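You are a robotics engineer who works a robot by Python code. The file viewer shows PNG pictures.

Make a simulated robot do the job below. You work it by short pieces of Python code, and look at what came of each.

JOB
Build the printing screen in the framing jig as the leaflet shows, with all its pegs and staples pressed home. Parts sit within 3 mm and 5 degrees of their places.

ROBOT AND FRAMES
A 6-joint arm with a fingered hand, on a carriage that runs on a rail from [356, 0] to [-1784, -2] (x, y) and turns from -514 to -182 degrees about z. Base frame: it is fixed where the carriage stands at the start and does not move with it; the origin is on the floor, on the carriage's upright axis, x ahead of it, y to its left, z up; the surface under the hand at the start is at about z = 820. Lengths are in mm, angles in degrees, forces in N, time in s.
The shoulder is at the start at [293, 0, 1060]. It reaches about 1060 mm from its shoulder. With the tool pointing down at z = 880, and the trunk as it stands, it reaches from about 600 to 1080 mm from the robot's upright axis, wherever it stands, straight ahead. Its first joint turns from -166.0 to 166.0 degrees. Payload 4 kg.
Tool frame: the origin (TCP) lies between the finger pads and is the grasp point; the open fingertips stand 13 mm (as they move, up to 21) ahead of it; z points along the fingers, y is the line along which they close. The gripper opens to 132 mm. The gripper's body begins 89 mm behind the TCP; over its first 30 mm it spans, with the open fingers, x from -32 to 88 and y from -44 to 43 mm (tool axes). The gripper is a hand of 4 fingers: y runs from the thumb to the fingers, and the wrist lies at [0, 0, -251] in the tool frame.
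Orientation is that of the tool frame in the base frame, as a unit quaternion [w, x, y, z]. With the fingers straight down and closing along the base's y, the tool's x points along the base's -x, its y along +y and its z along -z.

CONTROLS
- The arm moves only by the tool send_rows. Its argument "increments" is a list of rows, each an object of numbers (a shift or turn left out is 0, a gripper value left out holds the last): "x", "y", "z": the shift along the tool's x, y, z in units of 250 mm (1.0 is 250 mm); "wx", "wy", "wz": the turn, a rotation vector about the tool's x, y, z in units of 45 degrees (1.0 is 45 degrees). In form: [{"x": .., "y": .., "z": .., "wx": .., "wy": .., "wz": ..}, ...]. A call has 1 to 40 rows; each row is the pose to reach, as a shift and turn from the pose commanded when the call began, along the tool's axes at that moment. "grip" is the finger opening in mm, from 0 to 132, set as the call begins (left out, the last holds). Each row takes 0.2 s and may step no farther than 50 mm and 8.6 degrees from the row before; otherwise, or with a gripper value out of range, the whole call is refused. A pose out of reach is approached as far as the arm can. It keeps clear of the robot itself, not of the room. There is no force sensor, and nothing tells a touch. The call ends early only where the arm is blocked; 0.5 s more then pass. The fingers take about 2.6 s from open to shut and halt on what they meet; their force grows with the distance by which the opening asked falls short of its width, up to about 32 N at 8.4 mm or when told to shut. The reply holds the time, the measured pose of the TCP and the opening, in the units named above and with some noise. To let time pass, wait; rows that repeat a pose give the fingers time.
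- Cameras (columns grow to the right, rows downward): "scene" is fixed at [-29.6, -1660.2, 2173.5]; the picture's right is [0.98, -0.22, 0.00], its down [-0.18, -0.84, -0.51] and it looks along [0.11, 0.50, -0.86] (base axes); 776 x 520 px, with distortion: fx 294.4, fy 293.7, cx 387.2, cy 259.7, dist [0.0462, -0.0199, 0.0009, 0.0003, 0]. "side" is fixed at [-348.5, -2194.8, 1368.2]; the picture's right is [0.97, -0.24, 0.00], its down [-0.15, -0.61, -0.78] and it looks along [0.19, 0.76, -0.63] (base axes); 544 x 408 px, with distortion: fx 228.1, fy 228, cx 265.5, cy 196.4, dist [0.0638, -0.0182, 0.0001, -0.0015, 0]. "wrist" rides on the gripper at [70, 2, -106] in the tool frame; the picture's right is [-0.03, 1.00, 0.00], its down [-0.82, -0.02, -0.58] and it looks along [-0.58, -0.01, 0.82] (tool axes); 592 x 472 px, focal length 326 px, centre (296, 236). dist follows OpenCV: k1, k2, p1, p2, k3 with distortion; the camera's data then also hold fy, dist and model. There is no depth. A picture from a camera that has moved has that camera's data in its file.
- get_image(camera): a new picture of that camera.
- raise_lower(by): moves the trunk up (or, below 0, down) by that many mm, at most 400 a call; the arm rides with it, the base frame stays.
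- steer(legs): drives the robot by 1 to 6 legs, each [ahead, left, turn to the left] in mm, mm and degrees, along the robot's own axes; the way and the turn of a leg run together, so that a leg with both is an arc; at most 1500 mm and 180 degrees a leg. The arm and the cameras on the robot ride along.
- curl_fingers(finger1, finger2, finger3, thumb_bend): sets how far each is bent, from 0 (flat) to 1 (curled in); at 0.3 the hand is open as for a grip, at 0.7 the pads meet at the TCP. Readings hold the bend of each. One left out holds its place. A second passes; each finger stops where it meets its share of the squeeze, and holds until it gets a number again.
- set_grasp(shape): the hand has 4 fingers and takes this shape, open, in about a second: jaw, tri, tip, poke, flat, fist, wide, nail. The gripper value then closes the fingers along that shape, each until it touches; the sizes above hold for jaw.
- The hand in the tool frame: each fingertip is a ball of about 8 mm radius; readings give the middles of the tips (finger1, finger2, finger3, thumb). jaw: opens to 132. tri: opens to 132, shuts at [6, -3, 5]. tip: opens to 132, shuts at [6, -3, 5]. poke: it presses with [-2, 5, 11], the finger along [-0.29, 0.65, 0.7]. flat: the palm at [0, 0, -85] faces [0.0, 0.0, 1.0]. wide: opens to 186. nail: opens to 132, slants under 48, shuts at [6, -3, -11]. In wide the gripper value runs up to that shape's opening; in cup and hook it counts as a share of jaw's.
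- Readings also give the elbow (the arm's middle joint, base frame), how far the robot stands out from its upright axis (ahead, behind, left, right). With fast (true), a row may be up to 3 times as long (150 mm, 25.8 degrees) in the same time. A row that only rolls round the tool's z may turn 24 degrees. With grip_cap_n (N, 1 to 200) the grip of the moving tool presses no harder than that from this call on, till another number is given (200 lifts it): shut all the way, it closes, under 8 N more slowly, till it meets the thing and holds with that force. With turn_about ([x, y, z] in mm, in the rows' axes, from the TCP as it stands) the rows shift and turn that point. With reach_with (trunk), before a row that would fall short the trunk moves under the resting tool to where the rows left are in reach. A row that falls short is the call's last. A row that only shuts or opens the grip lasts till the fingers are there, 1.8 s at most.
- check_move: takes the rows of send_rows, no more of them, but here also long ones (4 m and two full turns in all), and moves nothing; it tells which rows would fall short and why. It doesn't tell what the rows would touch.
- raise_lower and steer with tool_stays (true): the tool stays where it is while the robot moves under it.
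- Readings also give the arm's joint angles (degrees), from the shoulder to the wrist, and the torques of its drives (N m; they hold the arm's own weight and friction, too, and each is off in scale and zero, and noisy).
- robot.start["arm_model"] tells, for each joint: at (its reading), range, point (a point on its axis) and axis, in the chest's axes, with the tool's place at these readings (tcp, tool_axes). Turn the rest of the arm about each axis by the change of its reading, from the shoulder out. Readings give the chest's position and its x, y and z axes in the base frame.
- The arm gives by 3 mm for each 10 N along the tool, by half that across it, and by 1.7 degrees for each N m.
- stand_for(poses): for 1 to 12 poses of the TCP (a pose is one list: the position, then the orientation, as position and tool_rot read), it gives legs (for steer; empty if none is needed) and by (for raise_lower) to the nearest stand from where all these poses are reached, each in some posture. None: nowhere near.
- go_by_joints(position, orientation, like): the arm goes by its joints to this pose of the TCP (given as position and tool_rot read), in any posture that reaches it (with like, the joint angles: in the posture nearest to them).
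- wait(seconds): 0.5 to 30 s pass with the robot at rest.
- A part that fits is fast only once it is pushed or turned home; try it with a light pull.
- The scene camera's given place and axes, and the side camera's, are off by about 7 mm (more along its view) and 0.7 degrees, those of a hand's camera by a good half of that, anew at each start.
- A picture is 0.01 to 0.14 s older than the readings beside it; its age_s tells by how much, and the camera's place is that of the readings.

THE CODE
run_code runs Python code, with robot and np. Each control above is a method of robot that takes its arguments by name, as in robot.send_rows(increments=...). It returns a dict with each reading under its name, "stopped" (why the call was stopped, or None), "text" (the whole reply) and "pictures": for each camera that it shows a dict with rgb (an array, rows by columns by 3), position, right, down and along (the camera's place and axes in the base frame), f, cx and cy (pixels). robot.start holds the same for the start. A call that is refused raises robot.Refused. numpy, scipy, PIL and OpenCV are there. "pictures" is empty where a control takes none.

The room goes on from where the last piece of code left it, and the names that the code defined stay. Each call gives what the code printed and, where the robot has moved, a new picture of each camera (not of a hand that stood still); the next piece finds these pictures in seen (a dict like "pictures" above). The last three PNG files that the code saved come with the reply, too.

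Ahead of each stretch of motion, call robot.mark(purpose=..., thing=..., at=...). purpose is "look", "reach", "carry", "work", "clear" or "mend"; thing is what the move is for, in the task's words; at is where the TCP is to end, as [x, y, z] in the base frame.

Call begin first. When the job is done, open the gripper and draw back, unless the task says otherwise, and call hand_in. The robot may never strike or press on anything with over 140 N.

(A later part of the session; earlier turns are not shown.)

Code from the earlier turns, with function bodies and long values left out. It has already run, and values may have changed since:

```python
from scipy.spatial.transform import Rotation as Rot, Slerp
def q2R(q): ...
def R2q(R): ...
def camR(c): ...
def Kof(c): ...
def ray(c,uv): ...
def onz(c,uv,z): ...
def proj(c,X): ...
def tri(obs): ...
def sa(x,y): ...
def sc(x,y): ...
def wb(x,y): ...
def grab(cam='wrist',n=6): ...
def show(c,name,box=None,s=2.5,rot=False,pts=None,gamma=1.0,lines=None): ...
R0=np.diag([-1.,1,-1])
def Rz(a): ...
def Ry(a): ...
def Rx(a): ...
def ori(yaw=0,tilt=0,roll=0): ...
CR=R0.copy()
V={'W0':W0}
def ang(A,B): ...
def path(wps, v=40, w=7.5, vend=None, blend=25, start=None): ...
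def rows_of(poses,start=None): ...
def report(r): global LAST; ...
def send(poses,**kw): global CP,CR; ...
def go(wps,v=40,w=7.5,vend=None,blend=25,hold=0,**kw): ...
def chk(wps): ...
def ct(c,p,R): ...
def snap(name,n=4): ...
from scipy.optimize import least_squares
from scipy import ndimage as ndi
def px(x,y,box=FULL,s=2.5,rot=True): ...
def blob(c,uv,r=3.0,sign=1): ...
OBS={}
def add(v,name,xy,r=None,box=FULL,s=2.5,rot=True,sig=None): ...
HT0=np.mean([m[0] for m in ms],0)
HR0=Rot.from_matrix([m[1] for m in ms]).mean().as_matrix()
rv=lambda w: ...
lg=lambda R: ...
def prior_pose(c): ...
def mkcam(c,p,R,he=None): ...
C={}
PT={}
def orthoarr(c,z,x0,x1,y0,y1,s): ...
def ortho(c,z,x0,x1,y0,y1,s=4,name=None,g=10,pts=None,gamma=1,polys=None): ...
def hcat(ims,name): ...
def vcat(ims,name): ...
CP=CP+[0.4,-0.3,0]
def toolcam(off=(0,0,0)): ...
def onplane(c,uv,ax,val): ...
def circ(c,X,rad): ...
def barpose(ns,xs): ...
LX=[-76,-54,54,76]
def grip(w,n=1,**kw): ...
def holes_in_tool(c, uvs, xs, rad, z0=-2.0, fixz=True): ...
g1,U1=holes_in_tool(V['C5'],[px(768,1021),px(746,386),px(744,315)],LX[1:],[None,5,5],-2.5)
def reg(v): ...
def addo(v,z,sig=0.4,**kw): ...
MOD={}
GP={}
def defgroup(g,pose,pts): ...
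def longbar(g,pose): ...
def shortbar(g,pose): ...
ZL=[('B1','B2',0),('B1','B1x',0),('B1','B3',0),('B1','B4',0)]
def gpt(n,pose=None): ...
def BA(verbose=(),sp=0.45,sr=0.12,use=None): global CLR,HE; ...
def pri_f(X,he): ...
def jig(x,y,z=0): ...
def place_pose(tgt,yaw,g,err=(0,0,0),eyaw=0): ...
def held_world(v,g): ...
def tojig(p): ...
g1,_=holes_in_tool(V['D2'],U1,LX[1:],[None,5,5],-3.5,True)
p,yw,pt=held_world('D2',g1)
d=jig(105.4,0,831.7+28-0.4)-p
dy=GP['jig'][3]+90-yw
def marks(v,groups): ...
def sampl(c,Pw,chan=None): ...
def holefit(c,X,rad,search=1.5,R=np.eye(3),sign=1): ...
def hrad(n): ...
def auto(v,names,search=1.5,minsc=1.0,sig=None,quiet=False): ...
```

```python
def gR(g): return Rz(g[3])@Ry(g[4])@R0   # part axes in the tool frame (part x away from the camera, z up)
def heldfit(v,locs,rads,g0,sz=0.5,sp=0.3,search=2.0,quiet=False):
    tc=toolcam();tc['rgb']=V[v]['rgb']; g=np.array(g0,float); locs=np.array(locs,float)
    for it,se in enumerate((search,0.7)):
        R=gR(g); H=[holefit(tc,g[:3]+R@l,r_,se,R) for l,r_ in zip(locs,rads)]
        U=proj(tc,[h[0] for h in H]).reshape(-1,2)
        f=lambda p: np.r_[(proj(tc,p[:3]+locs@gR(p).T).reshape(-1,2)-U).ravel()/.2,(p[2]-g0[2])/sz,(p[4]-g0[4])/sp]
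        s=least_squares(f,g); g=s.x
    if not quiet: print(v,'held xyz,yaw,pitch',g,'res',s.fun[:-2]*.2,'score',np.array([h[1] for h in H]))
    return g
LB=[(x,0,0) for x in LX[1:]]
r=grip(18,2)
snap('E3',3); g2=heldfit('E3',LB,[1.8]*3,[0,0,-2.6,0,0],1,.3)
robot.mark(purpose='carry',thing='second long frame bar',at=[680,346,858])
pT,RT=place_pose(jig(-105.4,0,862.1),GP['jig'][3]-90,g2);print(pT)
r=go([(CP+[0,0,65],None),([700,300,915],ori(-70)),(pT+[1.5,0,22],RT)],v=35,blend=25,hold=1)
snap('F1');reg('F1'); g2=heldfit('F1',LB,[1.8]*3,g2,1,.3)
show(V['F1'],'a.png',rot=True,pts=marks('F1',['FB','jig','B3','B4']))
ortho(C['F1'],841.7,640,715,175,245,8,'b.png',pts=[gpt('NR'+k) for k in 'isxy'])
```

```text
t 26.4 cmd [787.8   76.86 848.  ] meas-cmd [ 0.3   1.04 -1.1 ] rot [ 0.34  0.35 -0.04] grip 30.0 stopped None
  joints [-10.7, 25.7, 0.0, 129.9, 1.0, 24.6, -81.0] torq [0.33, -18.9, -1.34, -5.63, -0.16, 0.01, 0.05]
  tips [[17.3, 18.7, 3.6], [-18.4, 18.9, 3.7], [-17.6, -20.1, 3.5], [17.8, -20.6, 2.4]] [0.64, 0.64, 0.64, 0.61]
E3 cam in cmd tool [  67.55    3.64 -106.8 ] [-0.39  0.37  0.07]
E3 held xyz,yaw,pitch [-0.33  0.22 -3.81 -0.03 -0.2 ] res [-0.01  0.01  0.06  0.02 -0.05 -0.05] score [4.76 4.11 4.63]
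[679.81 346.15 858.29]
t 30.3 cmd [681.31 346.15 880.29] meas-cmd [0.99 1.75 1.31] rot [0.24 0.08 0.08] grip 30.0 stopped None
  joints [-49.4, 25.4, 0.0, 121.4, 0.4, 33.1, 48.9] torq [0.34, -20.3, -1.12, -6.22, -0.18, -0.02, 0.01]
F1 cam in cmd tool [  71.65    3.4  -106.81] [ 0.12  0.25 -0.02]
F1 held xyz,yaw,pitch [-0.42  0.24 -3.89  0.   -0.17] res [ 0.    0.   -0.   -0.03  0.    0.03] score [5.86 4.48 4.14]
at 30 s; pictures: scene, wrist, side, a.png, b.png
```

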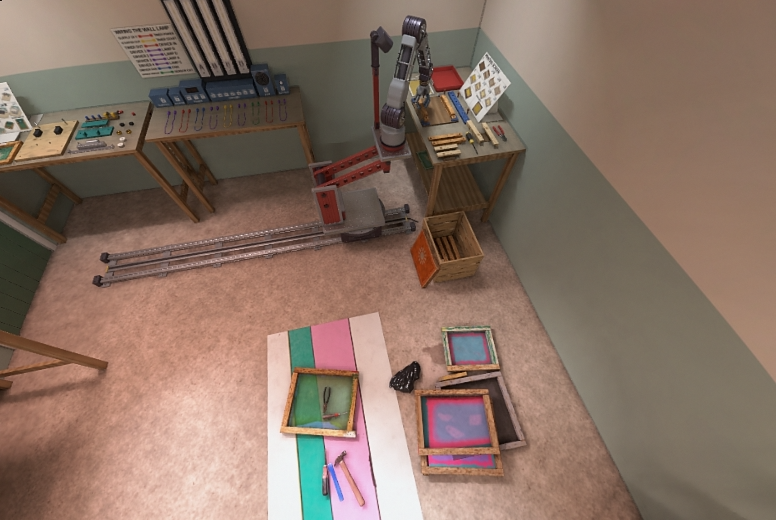

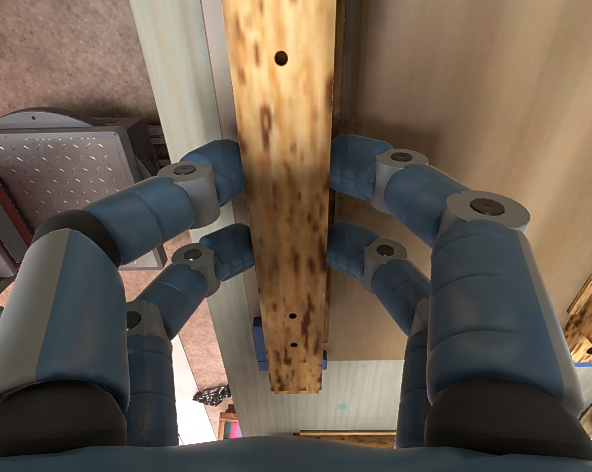

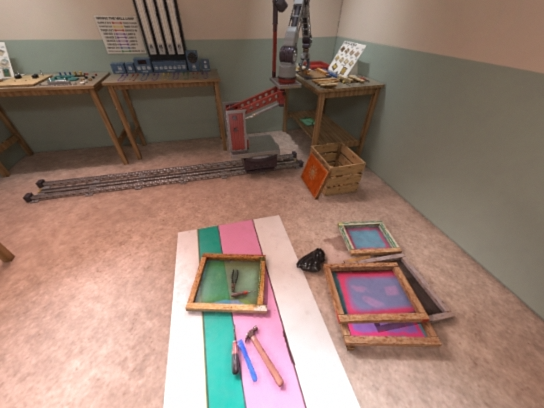

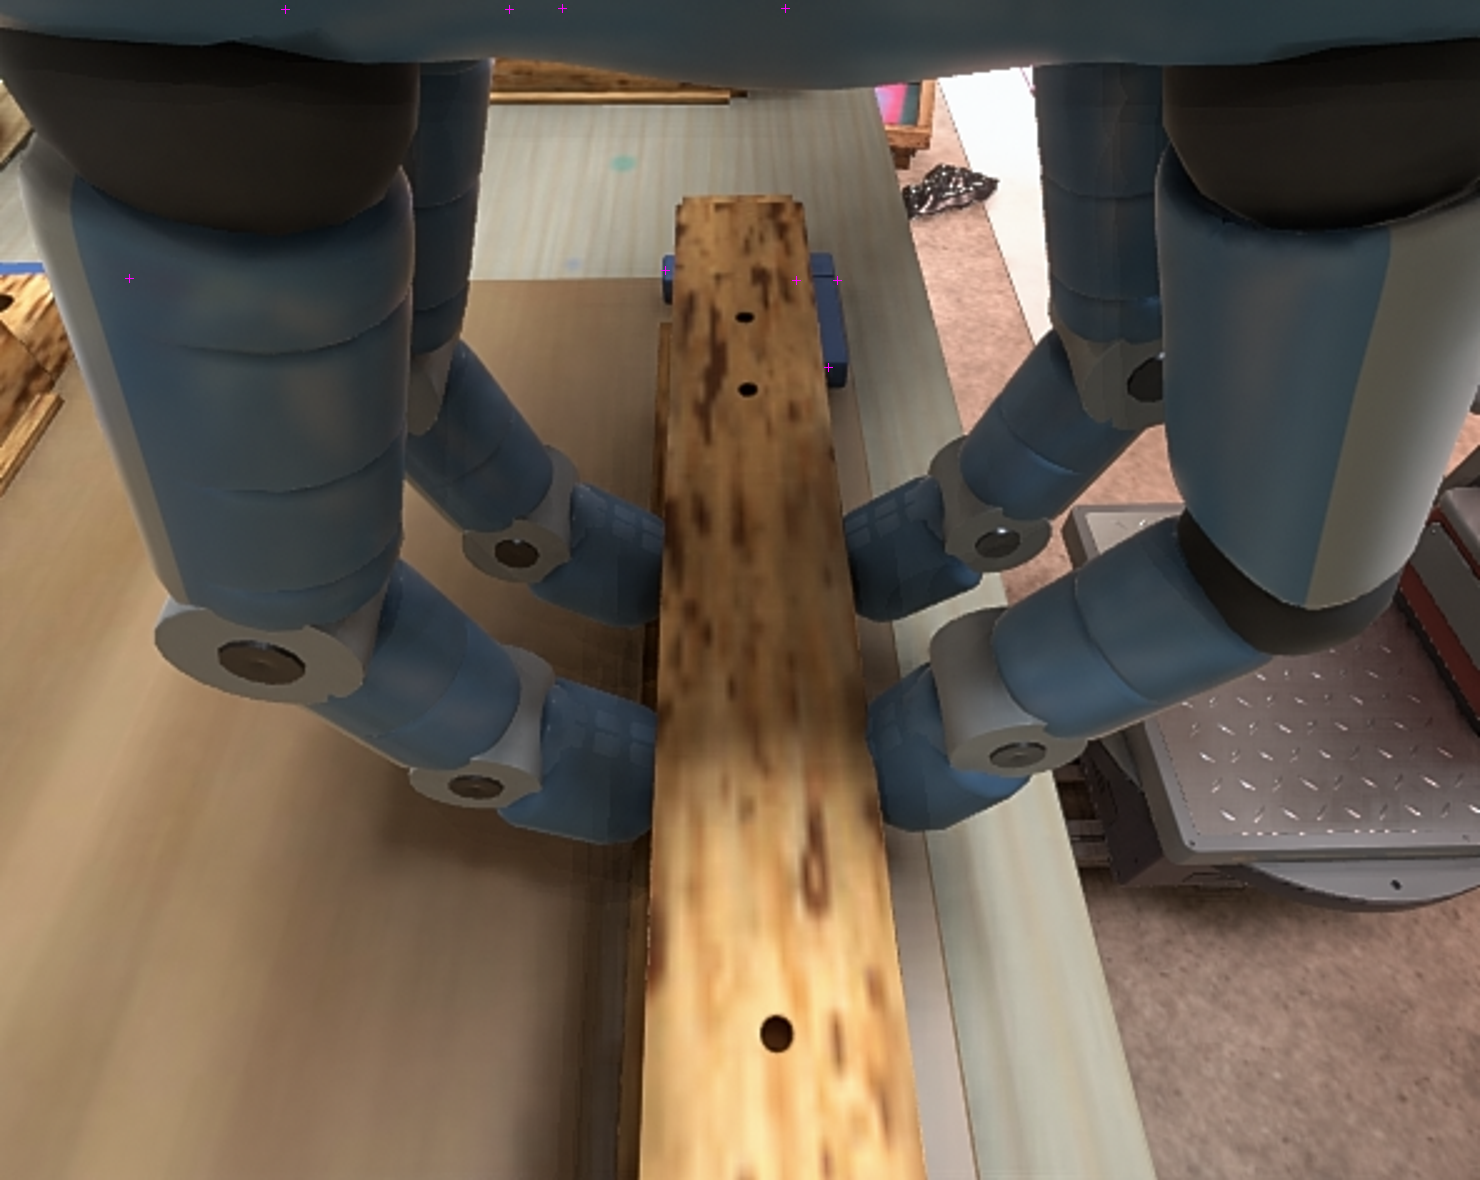

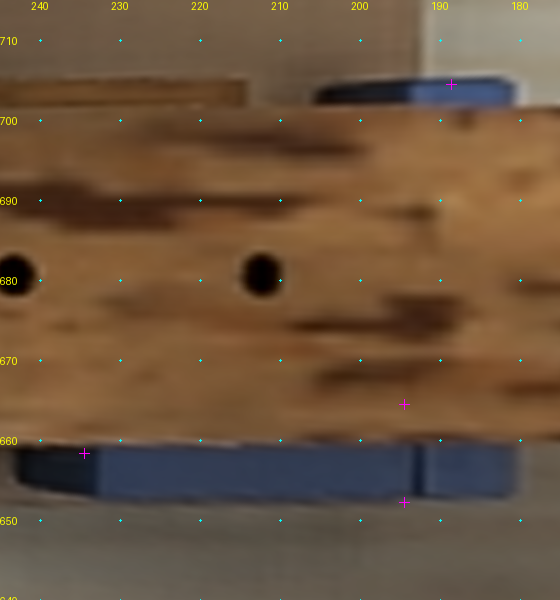

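```python
AM=robot.start['arm_model']
def fk(q,chest=(383.5,0,1060)):
    R=np.eye(3);t=np.zeros(3)
    for a0,a,pt,ax in zip(AM['at'],q,AM['point'],AM['axis']):
        ax=np.array(ax);
        if np.linalg.norm(ax)<.5: continue
        Ri=rv(ax/np.linalg.norm(ax)*(a-a0)); ti=np.array(pt)-Ri@pt
        t=R@ti+t;R=R@Ri
    return R@np.array(AM['tcp'])+t+chest, R@np.array(AM['tool_axes']).T
for v,c in V.items():
    rr=c['r']; ch=(293.5,0,1060) if v in('W0','L','A') else (383.5,0,1060)
    pf,Rf=fk(rr['joint angles'],ch); pm=np.array(rr['position']);Rm=q2R(rr['tool_rot'])
    Rc=camR(c)@HR0.T; pc=np.array(c['position'])-Rc@HT0
    print('%3s'%v,'tcp',pm-c['CP'],'cam',np.array(c['position'])-c['CR']@HT0-c['CP'],'fk',pf-c['CP'],'|',lg(Rm@c['CR'].T),lg(Rc@c['CR'].T),lg(Rf@c['CR'].T),rr['chest position'])
```

```text
W0 tcp [-1.  -0.2 -0.5] cam [ 0.37  0.19 -0.43] fk [ 0.02  0.21 -0.28] | [0.   0.   0.11] [-0.05 -0.01  0.01] [-0.05  0.09 -0.  ] [293.5, -0.1, 1060.3]
  L tcp [ 0.5  -0.7  -1.07] cam [ 1.35  1.09 -0.02] fk [0.69 0.25 0.05] | [-0.29  0.28 -0.22] [-0.3   0.24 -0.1 ] [-0.21  0.25 -0.06] [293.5, -0.1, 1060.3]
  A tcp [-1.5 -0.6 -0.9] cam [-1.63 -0.81 -0.63] fk [-0.9   0.47 -0.61] | [0.11 0.23 0.  ] [0.15 0.06 0.04] [ 0.22  0.12 -0.09] [293.5, -0.1, 1060.3]
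  B tcp [ 1.3  0.3 -0.3] cam [ 0.27 -1.01  0.97] fk [-0.44 -0.17 -0.05] | [0.11 0.34 0.  ] [ 0.14  0.12 -0.09] [ 0.13  0.21 -0.03] [383.0, 0.2, 1059.6]
 C1 tcp [1.4 0.  0.2] cam [ 1.17 -0.45 -0.73] fk [-0.02 -0.16  0.44] | [-0.    0.34 -0.24] [ 0.16  0.17 -0.23] [ 0.13  0.14 -0.18] [383.5, 0.2, 1059.5]
 C2 tcp [ 0.72  0.32 -1.4 ] cam [ 1.7   1.59 -0.23] fk [-0.77  1.43 -0.68] | [-0.    0.34 -0.14] [ 0.11  0.25 -0.29] [ 0.13  0.25 -0.2 ] [385.1, -0.7, 1058.9]
 C3 tcp [ 0.3  2.1 -1.3] cam [-0.01  1.88 -0.53] fk [ 0.44  1.55 -0.09] | [ 0.11 -0.   -0.09] [-0.06  0.02 -0.09] [ 0.11 -0.17 -0.1 ] [385.0, -0.7, 1058.9]
 C4 tcp [0.1 0.3 0.7] cam [-0.02  1.02  0.17] fk [-0.5   0.95  0.75] | [-0.   -0.11  0.07] [-0.1  -0.13  0.1 ] [-0.   -0.11 -0.06] [385.0, -0.7, 1059.0]
 C5 tcp [-0.7  1.  -1.2] cam [ 0.08  1.02 -0.63] fk [-1.27  0.47 -0.88] | [ 0.11 -0.   -0.04] [0.06 0.03 0.04] [0.07 0.02 0.06] [385.1, -0.7, 1058.9]
 D1 tcp [ 0.6  0.6 -1.2] cam [ 1.93 -0.13 -1.43] fk [-0.77  0.47 -0.61] | [ 0.16 -0.16 -0.15] [ 0.27 -0.15 -0.06] [ 0.18  0.   -0.09] [385.1, -0.7, 1058.9]
 D2 tcp [ 1.09  0.28 -0.62] cam [ 2.03 -0.04 -1.35] fk [-0.19 -0.07  0.02] | [ 0.24 -0.08 -0.06] [ 0.22 -0.18 -0.02] [ 0.23 -0.09  0.01] [385.1, -0.7, 1058.9]
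 D3 tcp [0.11 1.95 2.79] cam [0.97 1.43 1.96] fk [-0.49  0.9   2.67] | [ 0.32 -0.16  0.03] [ 0.3  -0.13  0.09] [ 0.29 -0.17  0.1 ] [385.0, -0.8, 1059.0]
 D4 tcp [ 1.11 -0.55 -0.81] cam [ 1.97  1.13 -1.64] fk [-0.78  0.7   0.1 ] | [ 0.24 -0.08  0.03] [ 0.31 -0.12  0.04] [ 0.23 -0.09  0.1 ] [385.0, -0.7, 1058.9]
 E1 tcp [0.8 0.2 0.2] cam [-0.4  -0.71  0.37] fk [-0.92  0.68  0.58] | [ 0.46  0.35 -0.1 ] [ 0.34  0.32 -0.27] [ 0.41  0.28 -0.18] [385.0, -0.7, 1059.0]
 E2 tcp [0.6  1.04 0.  ] cam [0.4  1.06 0.17] fk [-0.86  1.26  0.18] | [ 0.34  0.35 -0.04] [ 0.36  0.3  -0.02] [ 0.37  0.27 -0.06] [385.0, -0.8, 1059.0]
 E3 tcp [ 0.3   1.04 -1.1 ] cam [2.3  1.26 0.37] fk [-0.79  1.27 -0.54] | [ 0.34  0.35 -0.04] [ 0.33  0.36 -0.06] [ 0.37  0.27 -0.06] [385.1, -0.7, 1058.9]
 F1 tcp [0.99 1.75 1.31] cam [0.99 1.78 0.38] fk [-0.55  2.07  1.49] | [0.24 0.08 0.08] [0.24 0.17 0.03] [0.22 0.1  0.07] [385.0, -0.7, 1058.9]
at 30 s; pictures: none, as the robot has not moved
```

```python
dd=[];dr=[]
for v,c in V.items():
    rr=c['r'];pf,Rf=fk(rr['joint angles'],rr['chest position']);dd.append(np.array(rr['position'])-pf);dr.append(lg(q2R(rr['tool_rot'])@Rf.T))
print(np.mean(dd,0),np.std(dd,0),np.mean(dr,0),np.std(dr,0)); FKO=np.mean(dd,0)
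ms=[ct(c,np.array(c['r']['position']),q2R(c['r']['tool_rot'])) for c in V.values()]
print(np.mean([m[0] for m in ms],0)-HT0,np.std([m[0] for m in ms],0),lg(Rot.from_matrix([m[1] for m in ms]).mean().as_matrix()@HR0.T))
HT1=np.mean([m[0] for m in ms],0);HR1=Rot.from_matrix([m[1] for m in ms]).mean().as_matrix()
def prior_pose(c):
    rr=c['r'];pf,Rf=fk(rr['joint angles'],rr['chest position'])
    R=Rot.from_matrix([q2R(rr['tool_rot']),camR(c)@HR1.T,Rf]).mean().as_matrix()
    return np.mean([rr['position'],np.array(c['position'])-R@HT1,pf+FKO],0),R
addo('F1',841.7,.4,NRs=(652.9,192.7),NRx=(705.2,187.0),NRy=(658.9,232.7))
BA('all',sp=.4,sr=.07)
for g in GP: print(g,GP[g])
g2=heldfit('F1',LB,[1.8]*3,g2,1,.3)
p,yw,pt=held_world('F1',g2);print(tojig(p),yw-GP['jig'][3],pt)
```

```text
[-0.19  0.3   0.3 ] [0.9  0.76 0.63] [-0.02  0.04 -0.  ] [0.06 0.09 0.08]
[-0.   -0.12  0.05] [1.03 0.87 0.66] [ 0.02 -0.05  0.01]
HE delta [-3.46  2.18 -1.67 -0.   -0.24  0.01] sd [0.36 0.27 1.   0.05 0.04 0.09] clr 1.34 rms 0.17
  A [-0.09  0.46 -0.09  0.03 -0.01  0.02] vs cmd [-1.59  0.35 -0.65] [ 0.2   0.15 -0.  ]
  B [ 0.56 -0.05 -0.26 -0.01 -0.03 -0.01] vs cmd [ 0.55 -0.07 -0.17] [ 0.13  0.22 -0.04]
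  C1 [ 0.11 -0.07 -0.    0.01 -0.01  0.04] vs cmd [ 0.75 -0.09 -0.18] [ 0.11  0.23 -0.18]
  C2 [-0.08  0.2   0.03 -0.01 -0.03  0.02] vs cmd [ 0.75  1.19 -1.11] [ 0.08  0.27 -0.18]
  C3 [ 0.01 -0.24  0.31  0.    0.01  0.  ] vs cmd [ 0.71  1.51 -0.57] [ 0.06 -0.03 -0.09]
  D1 [ 0.01 -0.19  0.13 -0.01  0.   -0.01] vs cmd [ 1.12  0.11 -1.12] [ 0.18 -0.09 -0.1 ]
  D2 [-0.23  0.05  0.25  0.01 -0.01  0.02] vs cmd [ 1.26  0.1  -0.56] [ 0.22 -0.12  0.  ]
  D4 [-0.12 -0.12  0.22  0.04 -0.01 -0.  ] vs cmd [ 1.08  0.32 -0.72] [ 0.29 -0.1   0.06]
  E1 [-0.14 -0.08 -0.2  -0.01  0.01 -0.02] vs cmd [-0.08  0.06 -0.17] [ 0.4   0.34 -0.2 ]
  E2 [-0.15 -0.29 -0.29  0.    0.01 -0.  ] vs cmd [ 0.13  0.92 -0.53] [ 0.36  0.33 -0.04]
  F1 [-0.31  0.3  -0.35  0.03 -0.   -0.03] vs cmd [0.6  2.19 0.36] [0.28 0.11 0.03]
  W0 [ 0.43  0.04  0.25 -0.01  0.04 -0.03] vs cmd [0.14 0.21 0.05] [-0.04  0.08  0.01]
rack [980.7  165.74 835.28  -0.01]
jig [785.76 345.97 841.72  -0.04]
B1 [800.62 130.81 850.24  -0.06]
B1x [740.56 134.76 850.24  -1.74]
B2 [787.87  77.17 850.22   0.67]
B3 [762.85  13.91 850.25  -0.85]
B4 [770.58 -40.15 850.23  -0.05]
FB [891.24 345.92 862.17  90.  ]
F1 held xyz,yaw,pitch [-0.1  -0.05 -4.11  0.16 -0.15] res [-0.01  0.    0.06 -0.04 -0.05  0.03] score [5.86 4.48 4.14]
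[-103.89    2.18  884.76] -90.00106872997023 -0.1260250319969549
at 30 s; pictures: none, as the robot has not moved
```

```python
def corr(v,g,tx,ty,tz,tyaw):
    p,yw,pt=held_world(v,g); d=jig(tx,ty,tz)-p; dy=(GP['jig'][3]+tyaw-yw+180)%360-180
    print('now',tojig(p),'yaw %.2f pitch %.2f'%(yw-GP['jig'][3],pt),'d',d,'dyaw %.2f'%dy); return d,dy
d,dy=corr('F1',g2,-104.6,0,872.5,-90)
r=go([(CP+d,Rz(dy)@CR)],v=8,vend=3,hold=1)
snap('F2',3);reg('F2');g2=heldfit('F2',LB,[1.8]*3,g2,1,.3)
d,dy=corr('F2',g2,-105.3,0,864.5,-90)
ortho(C['F2'],841.7,640,715,175,245,8,'b.png',pts=[gpt('NR'+k) for k in 'isxy'])
```

```text
now [-103.89    2.18  884.76] yaw -90.00 pitch -0.13 d [ -0.71  -2.18 -12.26] dyaw 0.00
t 31.1 cmd [680.6  343.97 868.03] meas-cmd [0.7  1.93 0.47] rot [0.24 0.24 0.07] grip 30.0 stopped None
  joints [-49.1, 26.7, 0.0, 122.2, 0.4, 31.1, 48.6] torq [-0.07, -20.46, -1.26, -6.49, -0.19, -0.01, 0.08]
F2 cam in cmd tool [  70.23    1.71 -105.47] [ 0.15  0.16 -0.09]
F2 held xyz,yaw,pitch [-0.05 -0.07 -4.22  0.13 -0.34] res [-0.   -0.01  0.01  0.13 -0.01 -0.13] score [5.73 4.38 4.04]
now [-104.79   -1.28  871.8 ] yaw -89.91 pitch 0.14 d [-0.51  1.28 -7.3 ] dyaw -0.09
at 31 s; pictures: scene, wrist, side, b.png
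```

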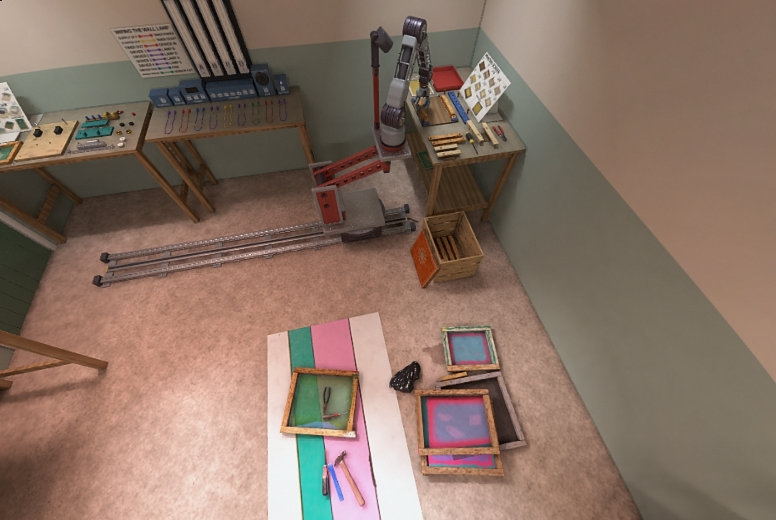

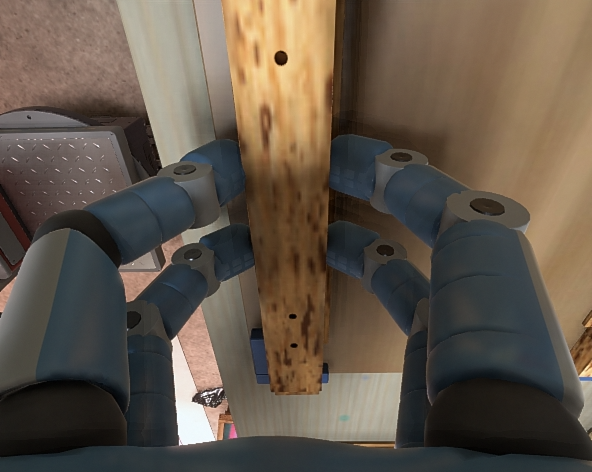

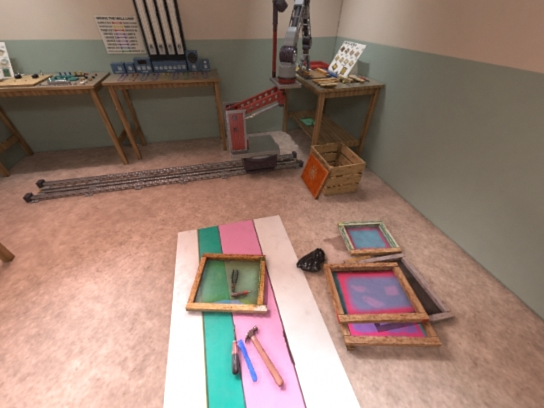

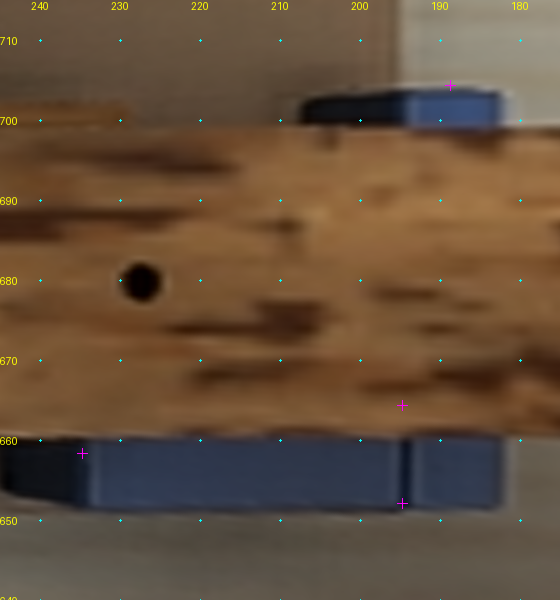

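```python
addo('F2',841.7,.4,NRs=(651.5,194.2),NRx=(703.8,188.2),NRy=(657.5,233.9))
BA(['F1','F2'],sp=.45,sr=.07)
g2=heldfit('F2',LB,[1.8]*3,[0,0,-4,0,-.1],.5,.15)
d,dy=corr('F2',g2,-105.3,0,864.5,-90)
d[1]*=0.7
r=go([(CP+d*[.3,1,.3],Rz(dy)@CR),(CP+d,None)],v=4,vend=2,blend=1)
snap('F3',3);reg('F3');heldfit('F3',LB,[1.8]*3,g2,2,2)
ortho(C['F3'],841.7,640,715,175,245,8,'b.png',pts=[gpt('NR'+k) for k in 'isxy'])
```

```text
HE delta [-3.4   2.25 -1.7  -0.01 -0.24  0.01] sd [0.37 0.27 1.   0.05 0.04 0.09] clr 1.32 rms 0.17
  F1 [-0.47  0.29 -0.32  0.02  0.   -0.04] vs cmd [0.44 2.18 0.39] [0.27 0.11 0.02]
  F2 [ 0.37  0.11 -0.19  0.   -0.01  0.01] vs cmd [ 0.79  0.97 -0.64] [0.2  0.19 0.09]
F2 held xyz,yaw,pitch [ 0.04  0.02 -4.4   0.1  -0.2 ] res [-0.    0.    0.01  0.14 -0.01 -0.18] score [5.73 4.39 4.04]
now [-104.22   -1.09  871.8 ] yaw -89.88 pitch 0.00 d [-1.08  1.09 -7.3 ] dyaw -0.12
t 31.7 cmd [679.52 344.73 860.73] meas-cmd [ 1.98  1.17 -0.13] rot [0.24 0.08 0.19] grip 30.0 stopped None
  joints [-49.3, 27.6, 0.0, 122.2, 0.4, 30.1, 48.8] torq [0.17, -20.95, -1.08, -6.09, -0.12, -0.08, 0.06]
F3 cam in cmd tool [  71.97    2.64 -106.57] [ 0.16  0.24 -0.19]
F3 held xyz,yaw,pitch [ 0.03  0.05 -4.27  0.12 -0.11] res [-0.01  0.    0.11 -0.   -0.1   0.  ] score [5.77 4.31 4.14]
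at 32 s; pictures: scene, wrist, side, b.png
```

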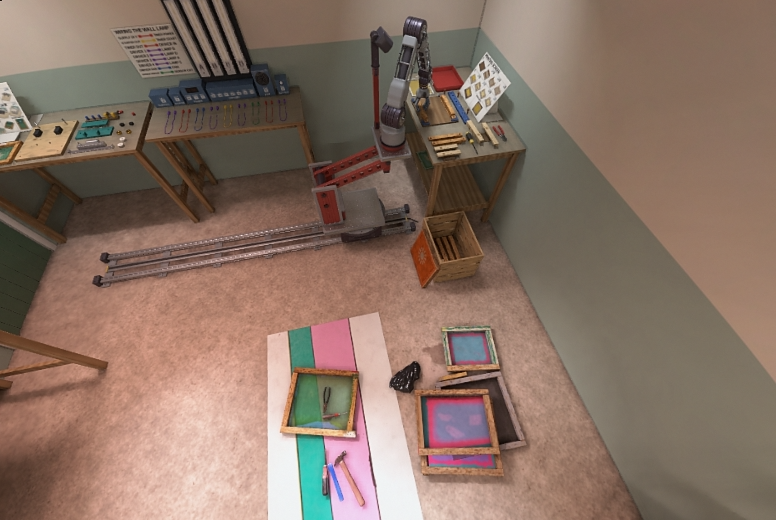

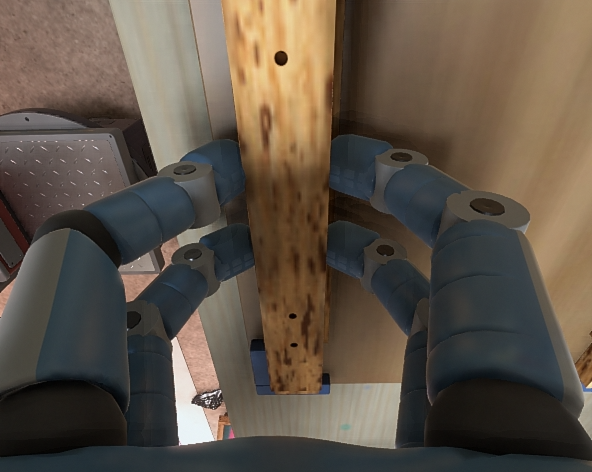

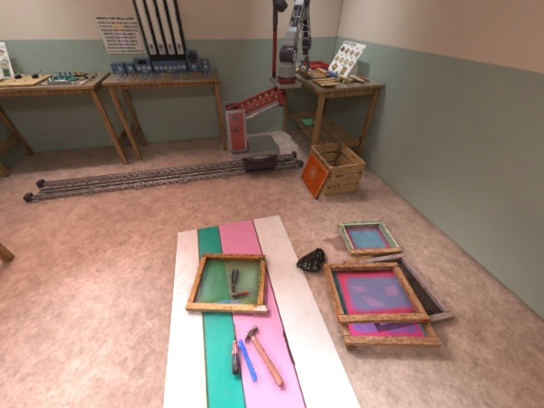

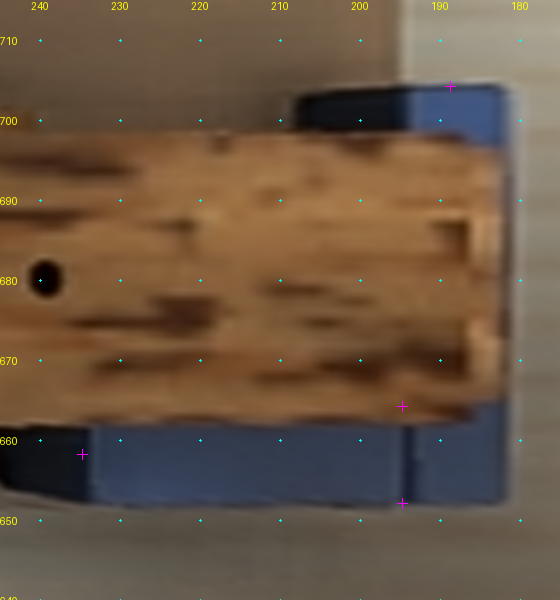

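```python
addo('F3',841.7,.4,NRs=(652.0,193.9),NRx=(704.3,187.9),NRy=(658.0,233.7))
BA(['F3'],sp=.45,sr=.07)
g2=heldfit('F3',LB,[1.8]*3,[0,0,-4.2,0,-.1],.5,.15)
d,dy=corr('F3',g2,-105.3,0,861.7,-90)
assert np.abs(d[:2]).max()<1.5
r=go([(CP+d,Rz(dy)@CR)],v=3,vend=2)
robot.mark(purpose='clear',thing='second long frame bar',at=(CP+[0,0,50]).tolist())
r=send([(CP,CR)]*3,grip=39)
snap('F4',3);reg('F4')
longbar('NB',[*jig(-105.3,0,862.15),-90])
auto('F4',['NBb','NBc','NBd'])
robot.mark(purpose='reach',thing='first short frame bar',at=[763,14,848])
r=go([(CP+[0,0,60],None),([755,50,920],ori(-8)),([762.5,13.6,885],ori(-0.8))],v=40,blend=25,hold=1,grip=37)
snap('G1');reg('G1')
show(V['G1'],'b.png',rot=True,pts=marks('G1',['FB','jig','B3','B4','rack']))
ortho(C['F4'],841.7,640,715,175,245,8,'a.png',pts=[gpt('NR'+k) for k in 'isxy'])
```

```text
HE delta [-3.34  2.24 -1.71 -0.01 -0.24  0.02] sd [0.35 0.26 1.   0.05 0.04 0.09] clr 1.31 rms 0.17
  F3 [ 0.03  0.15 -0.21  0.01 -0.   -0.01] vs cmd [ 1.53  1.79 -0.47] [0.25 0.12 0.18]
F3 held xyz,yaw,pitch [ 0.06  0.03 -4.26  0.13 -0.1 ] res [-0.01  0.    0.1  -0.03 -0.09  0.03] score [5.78 4.31 4.14]
now [-104.53    0.54  864.53] yaw -89.93 pitch -0.15 d [-0.77 -0.54 -2.83] dyaw -0.07
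t 32.4 cmd [678.75 344.19 857.91] meas-cmd [2.65 2.01 0.59] rot [0.24 0.08 0.26] grip 30.0 stopped None
  joints [-49.4, 27.7, 0.0, 122.5, 0.5, 29.7, 48.8] torq [0.49, -20.38, -1.49, -5.01, -0.28, 0.14, 0.07]
t 34.0 cmd [678.75 344.19 857.91] meas-cmd [2.45 1.71 0.59] rot [0.24 0.08 0.26] grip 38.1 stopped None
  joints [-49.3, 27.7, 0.0, 122.5, 0.5, 29.7, 48.8] torq [-0.02, -20.12, -1.19, -5.86, -0.17, -0.05, 0.04]
F4 cam in cmd tool [  71.62    3.62 -107.69] [ 0.16  0.25 -0.22]
   NBb [ 0.35 -0.1 ] 5.7
   NBc [ 0.15 -0.45] 4.3
   NBd [ 0.1  -0.65] 4.2
t 37.6 cmd [762.5  13.6 885. ] meas-cmd [ 1.  -0.8 -1.4] rot [ 0.23  0.23 -0.23] grip 37.1 stopped None
  joints [-1.9, 18.2, 0.0, 134.2, 0.6, 27.9, -87.7] torq [-0.06, -16.08, -1.1, -5.53, -0.21, -0.05, 0.05]
G1 cam in cmd tool [  67.64    2.66 -105.1 ] [-0.21  0.28  0.16]
at 38 s; pictures: scene, wrist, side, b.png, a.png
```

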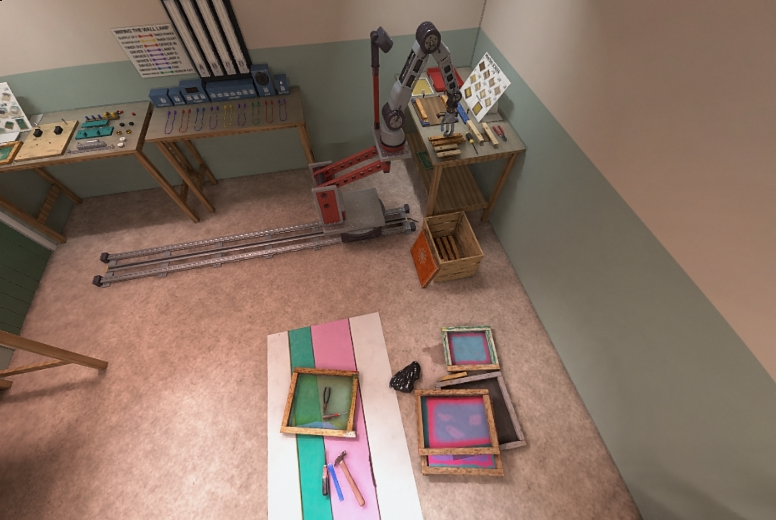

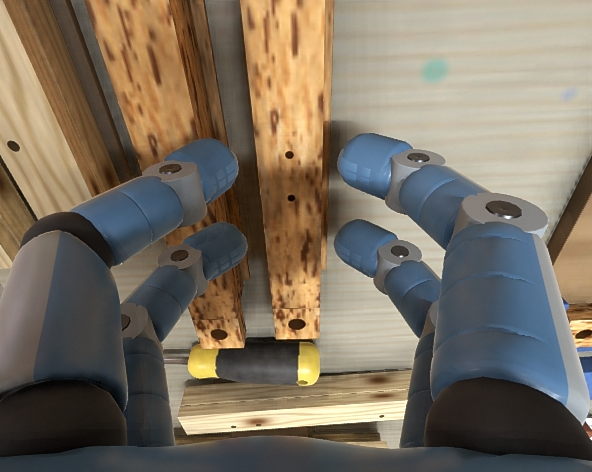

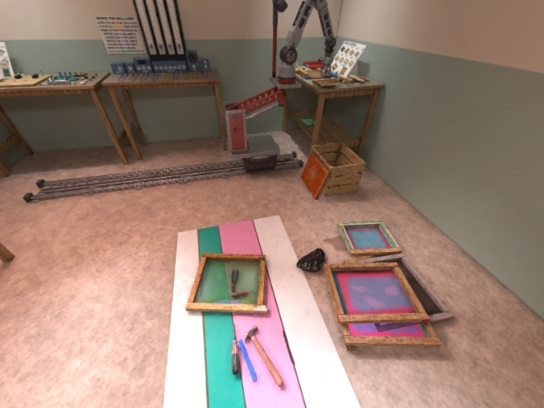

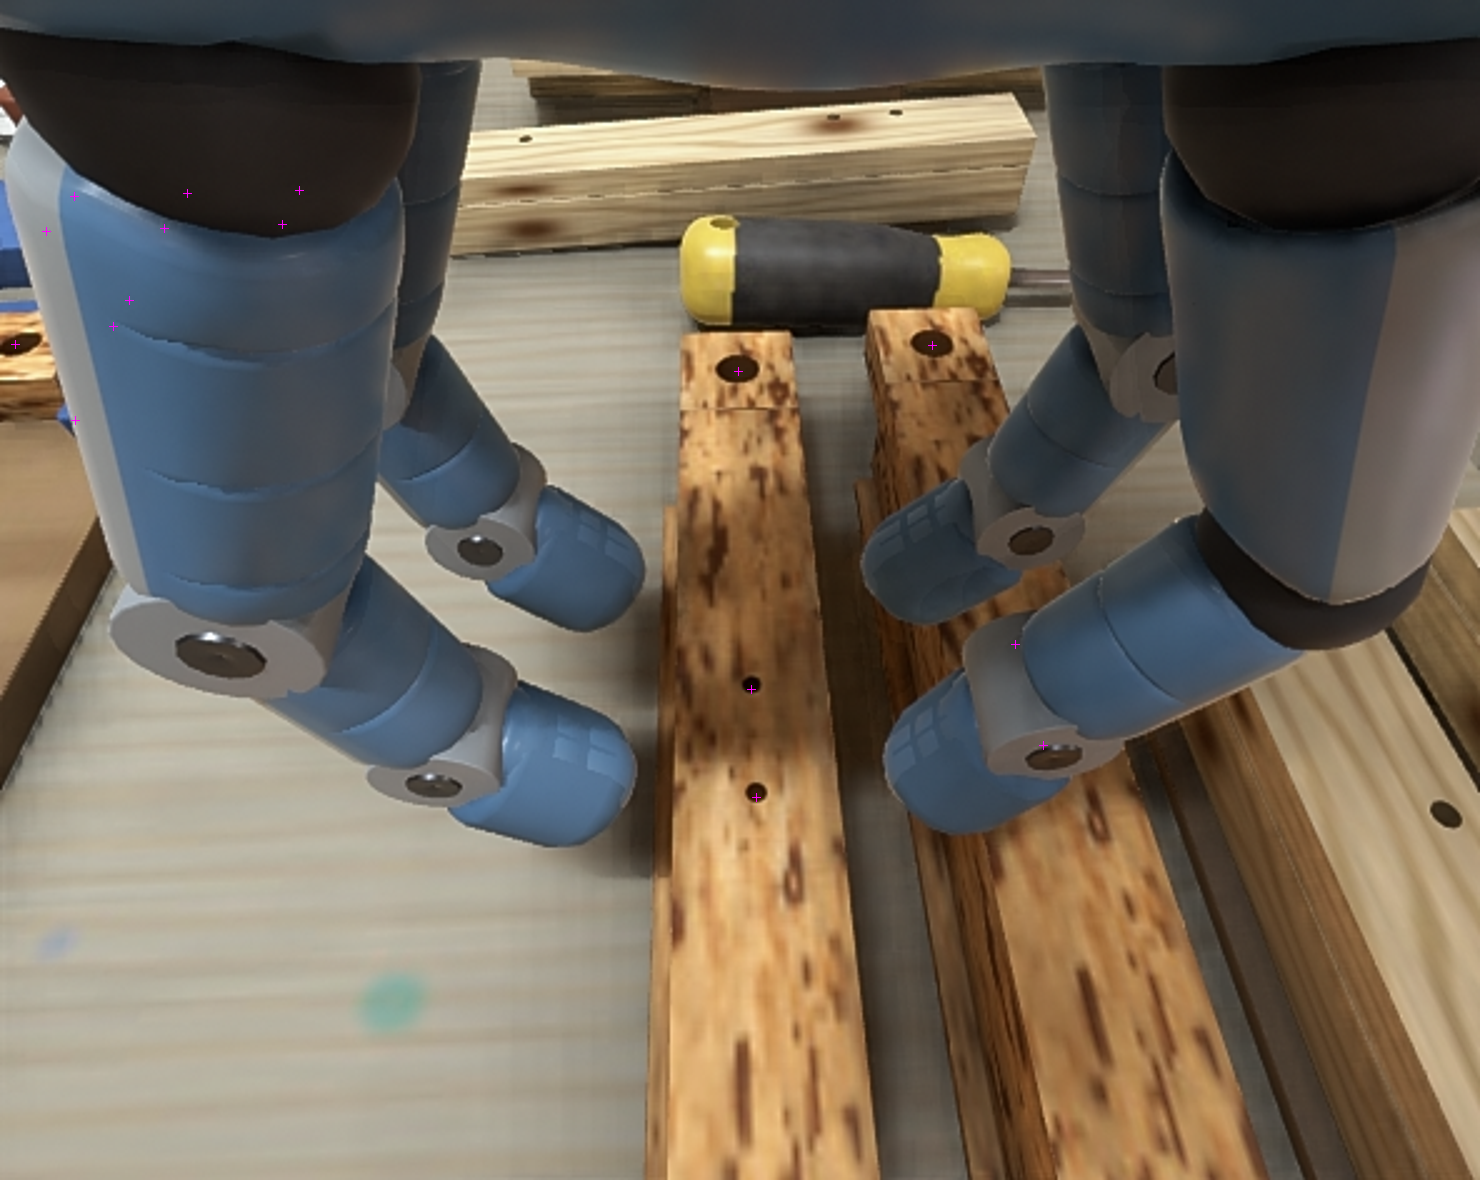

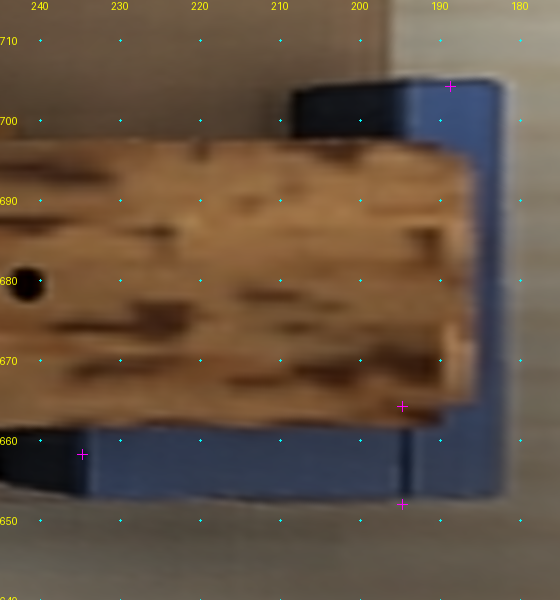

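```python
addo('F4',841.7,.4,NRs=(652.9,194.3),NRx=(705.1,188.3),NRy=(658.9,233.9))
auto('G1',['B3a','B3b','B3F','B4F','L1b','L1d'])
ZL+=[('FB','NB',0)]
BA(['F4','G1'],sp=.45,sr=.07)
def rel(g): print(g,tojig(GP[g][:3]),'%.2f'%(GP[g][3]-GP['jig'][3]))
rel('FB');rel('NB');print(GP['B3'])
e=C['G1']['tp']-CP
r=go([([GP['B3'][0]-e[0],GP['B3'][1]+1.2-e[1],849.3],ori(GP['B3'][3]+.1))],v=18)
snap('G2',3);reg('G2');auto('G2',['B3a','B3b','B3F'])
```

```text
B3a [ 0.95 -0.1 ] 4.9
   B3b [ 1.   -0.05] 4.2
   B3F [0.8  0.15] 3.7
   B4F [ 1.05 -0.1 ] 3.0
   L1b [1.55 0.1 ] 4.2
   L1d [1.6 0. ] 4.4
HE delta [-3.39  2.15 -1.69  0.   -0.26 -0.02] sd [0.33 0.25 0.98 0.05 0.04 0.08] clr 1.34 rms 0.17
  F4 [-0.55  0.07 -0.14 -0.    0.   -0.04] vs cmd [1.28 1.61 0.51] [0.25 0.13 0.18]
  G1 [-0.65  0.06 -0.09 -0.01  0.02 -0.01] vs cmd [ 0.58 -0.08 -1.58] [ 0.22  0.3  -0.18]
FB [105.47  -0.   862.38] 90.04
NB [-105.74    0.04  862.39] -90.11
[763.    13.85 850.32  -0.76]
t 38.7 cmd [762.41  15.14 849.3 ] meas-cmd [-0.21 -0.14  0.9 ] rot [0.12 0.11 0.2 ] grip 36.7 stopped None
  joints [-2.3, 22.9, 0.0, 135.2, 0.2, 22.2, -87.4] torq [0.1, -15.63, -0.97, -4.02, -0.29, -0.07, 0.1]
G2 cam in cmd tool [  70.14    1.76 -108.2 ] [ 0.06  0.25 -0.19]
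   B3a [-0.25 -0.55] 3.7
   B3b [-0.2 -0.6] 4.2
   B3F [ 0.1  -0.55] 3.2
at 39 s; pictures: scene, wrist, side
```

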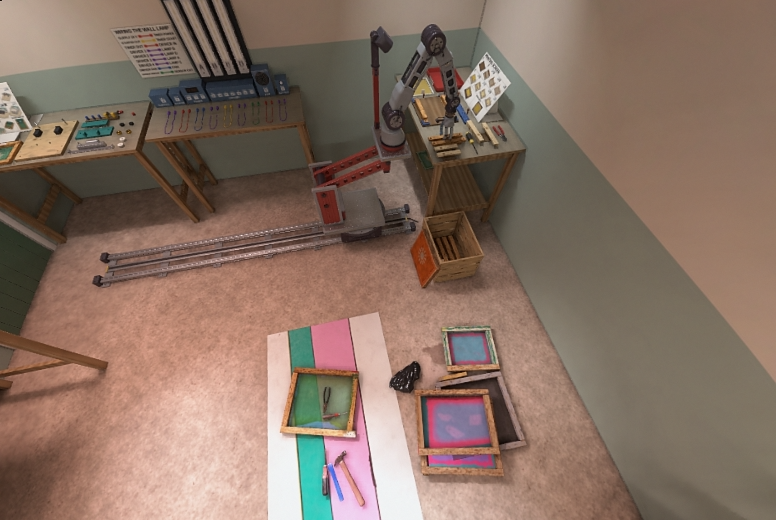

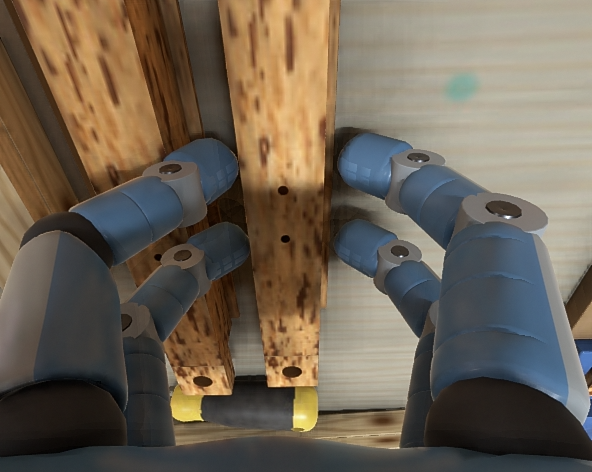

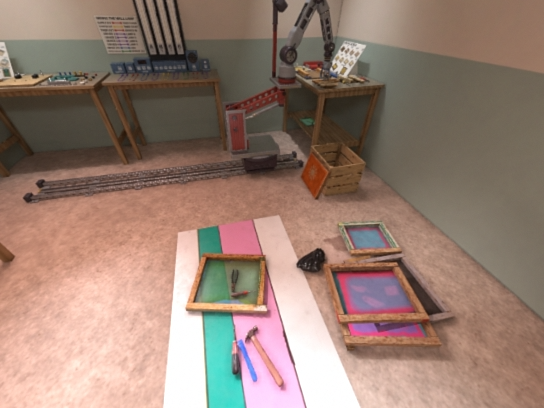

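```python
r=send([(CP+[0,0,-0.5],CR),(CP+[0,0,-1.3],CR),(CP+[0,0,-1.8],CR),(CP+[0,0,-1.8],CR),(CP+[0,0,-1.8],CR)],grip=18);print(r['fingertips'])
SB=[(-11,0,0),(11,0,0),(105,0,0)];SBr=[1.8,1.8,5.2]
snap('G3',3); g3=heldfit('G3',SB,SBr,[0,-0.5,-2.6,0,0],1,.3)
assert g3[2]<-1.2
robot.mark(purpose='carry',thing='first short frame bar',at=[786,211,859])
pT,RT=place_pose(jig(-0.1,-135.3,862.3),GP['jig'][3],g3,(0.5,0,0),-.1);print(pT)
r=go([(CP+[0,0,62],None),(pT+[0,-2,58],RT),(pT+[0,-1,36],RT)],v=35,blend=20,hold=1)
snap('H1');reg('H1'); g3=heldfit('H1',SB,SBr,g3,1,.3)
show(V['H1'],'a.png',rot=True,pts=marks('H1',['FB','NB','jig','rack']))
```

```text
t 40.0 cmd [762.41  15.14 847.5 ] meas-cmd [ 0.39 -0.44  0.2 ] rot [0.23 0.23 0.2 ] grip 26.9 stopped None
  joints [-2.3, 23.2, 0.0, 135.2, 0.5, 21.9, -87.6] torq [0.41, -17.46, -0.96, -4.26, -0.09, 0.0, -0.02]
[[18.2, 19.7, 5.0], [-18.1, 18.7, 3.0], [-18.1, -20.2, 4.4], [17.0, -19.0, 3.4]]
G3 cam in cmd tool [  68.64    2.28 -106.  ] [-0.23  0.33 -0.19]
G3 held xyz,yaw,pitch [-0.26  0.47 -3.43  0.67 -0.18] res [-0.02  0.02  0.03 -0.02 -0.01 -0.02] score [3.39 3.82 3.14]
[784.83 210.13 858.87]
t 42.4 cmd [784.83 209.13 894.87] meas-cmd [-0.83  3.27 -1.77] rot [ 0.23  0.12 -0.42] grip 26.9 stopped None
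  joints [-27.6, 23.6, 0.0, 122.0, 0.3, 34.4, -63.1] torq [0.12, -19.65, -0.85, -6.25, -0.07, -0.01, -0.01]
H1 cam in cmd tool [  68.48    3.79 -103.53] [-0.08  0.06  0.33]
H1 held xyz,yaw,pitch [-0.36  0.46 -3.34  0.67 -0.15] res [ 0.    0.   -0.   -0.01  0.    0.01] score [4.55 3.97 3.21]
at 42 s; pictures: scene, wrist, side, a.png
```

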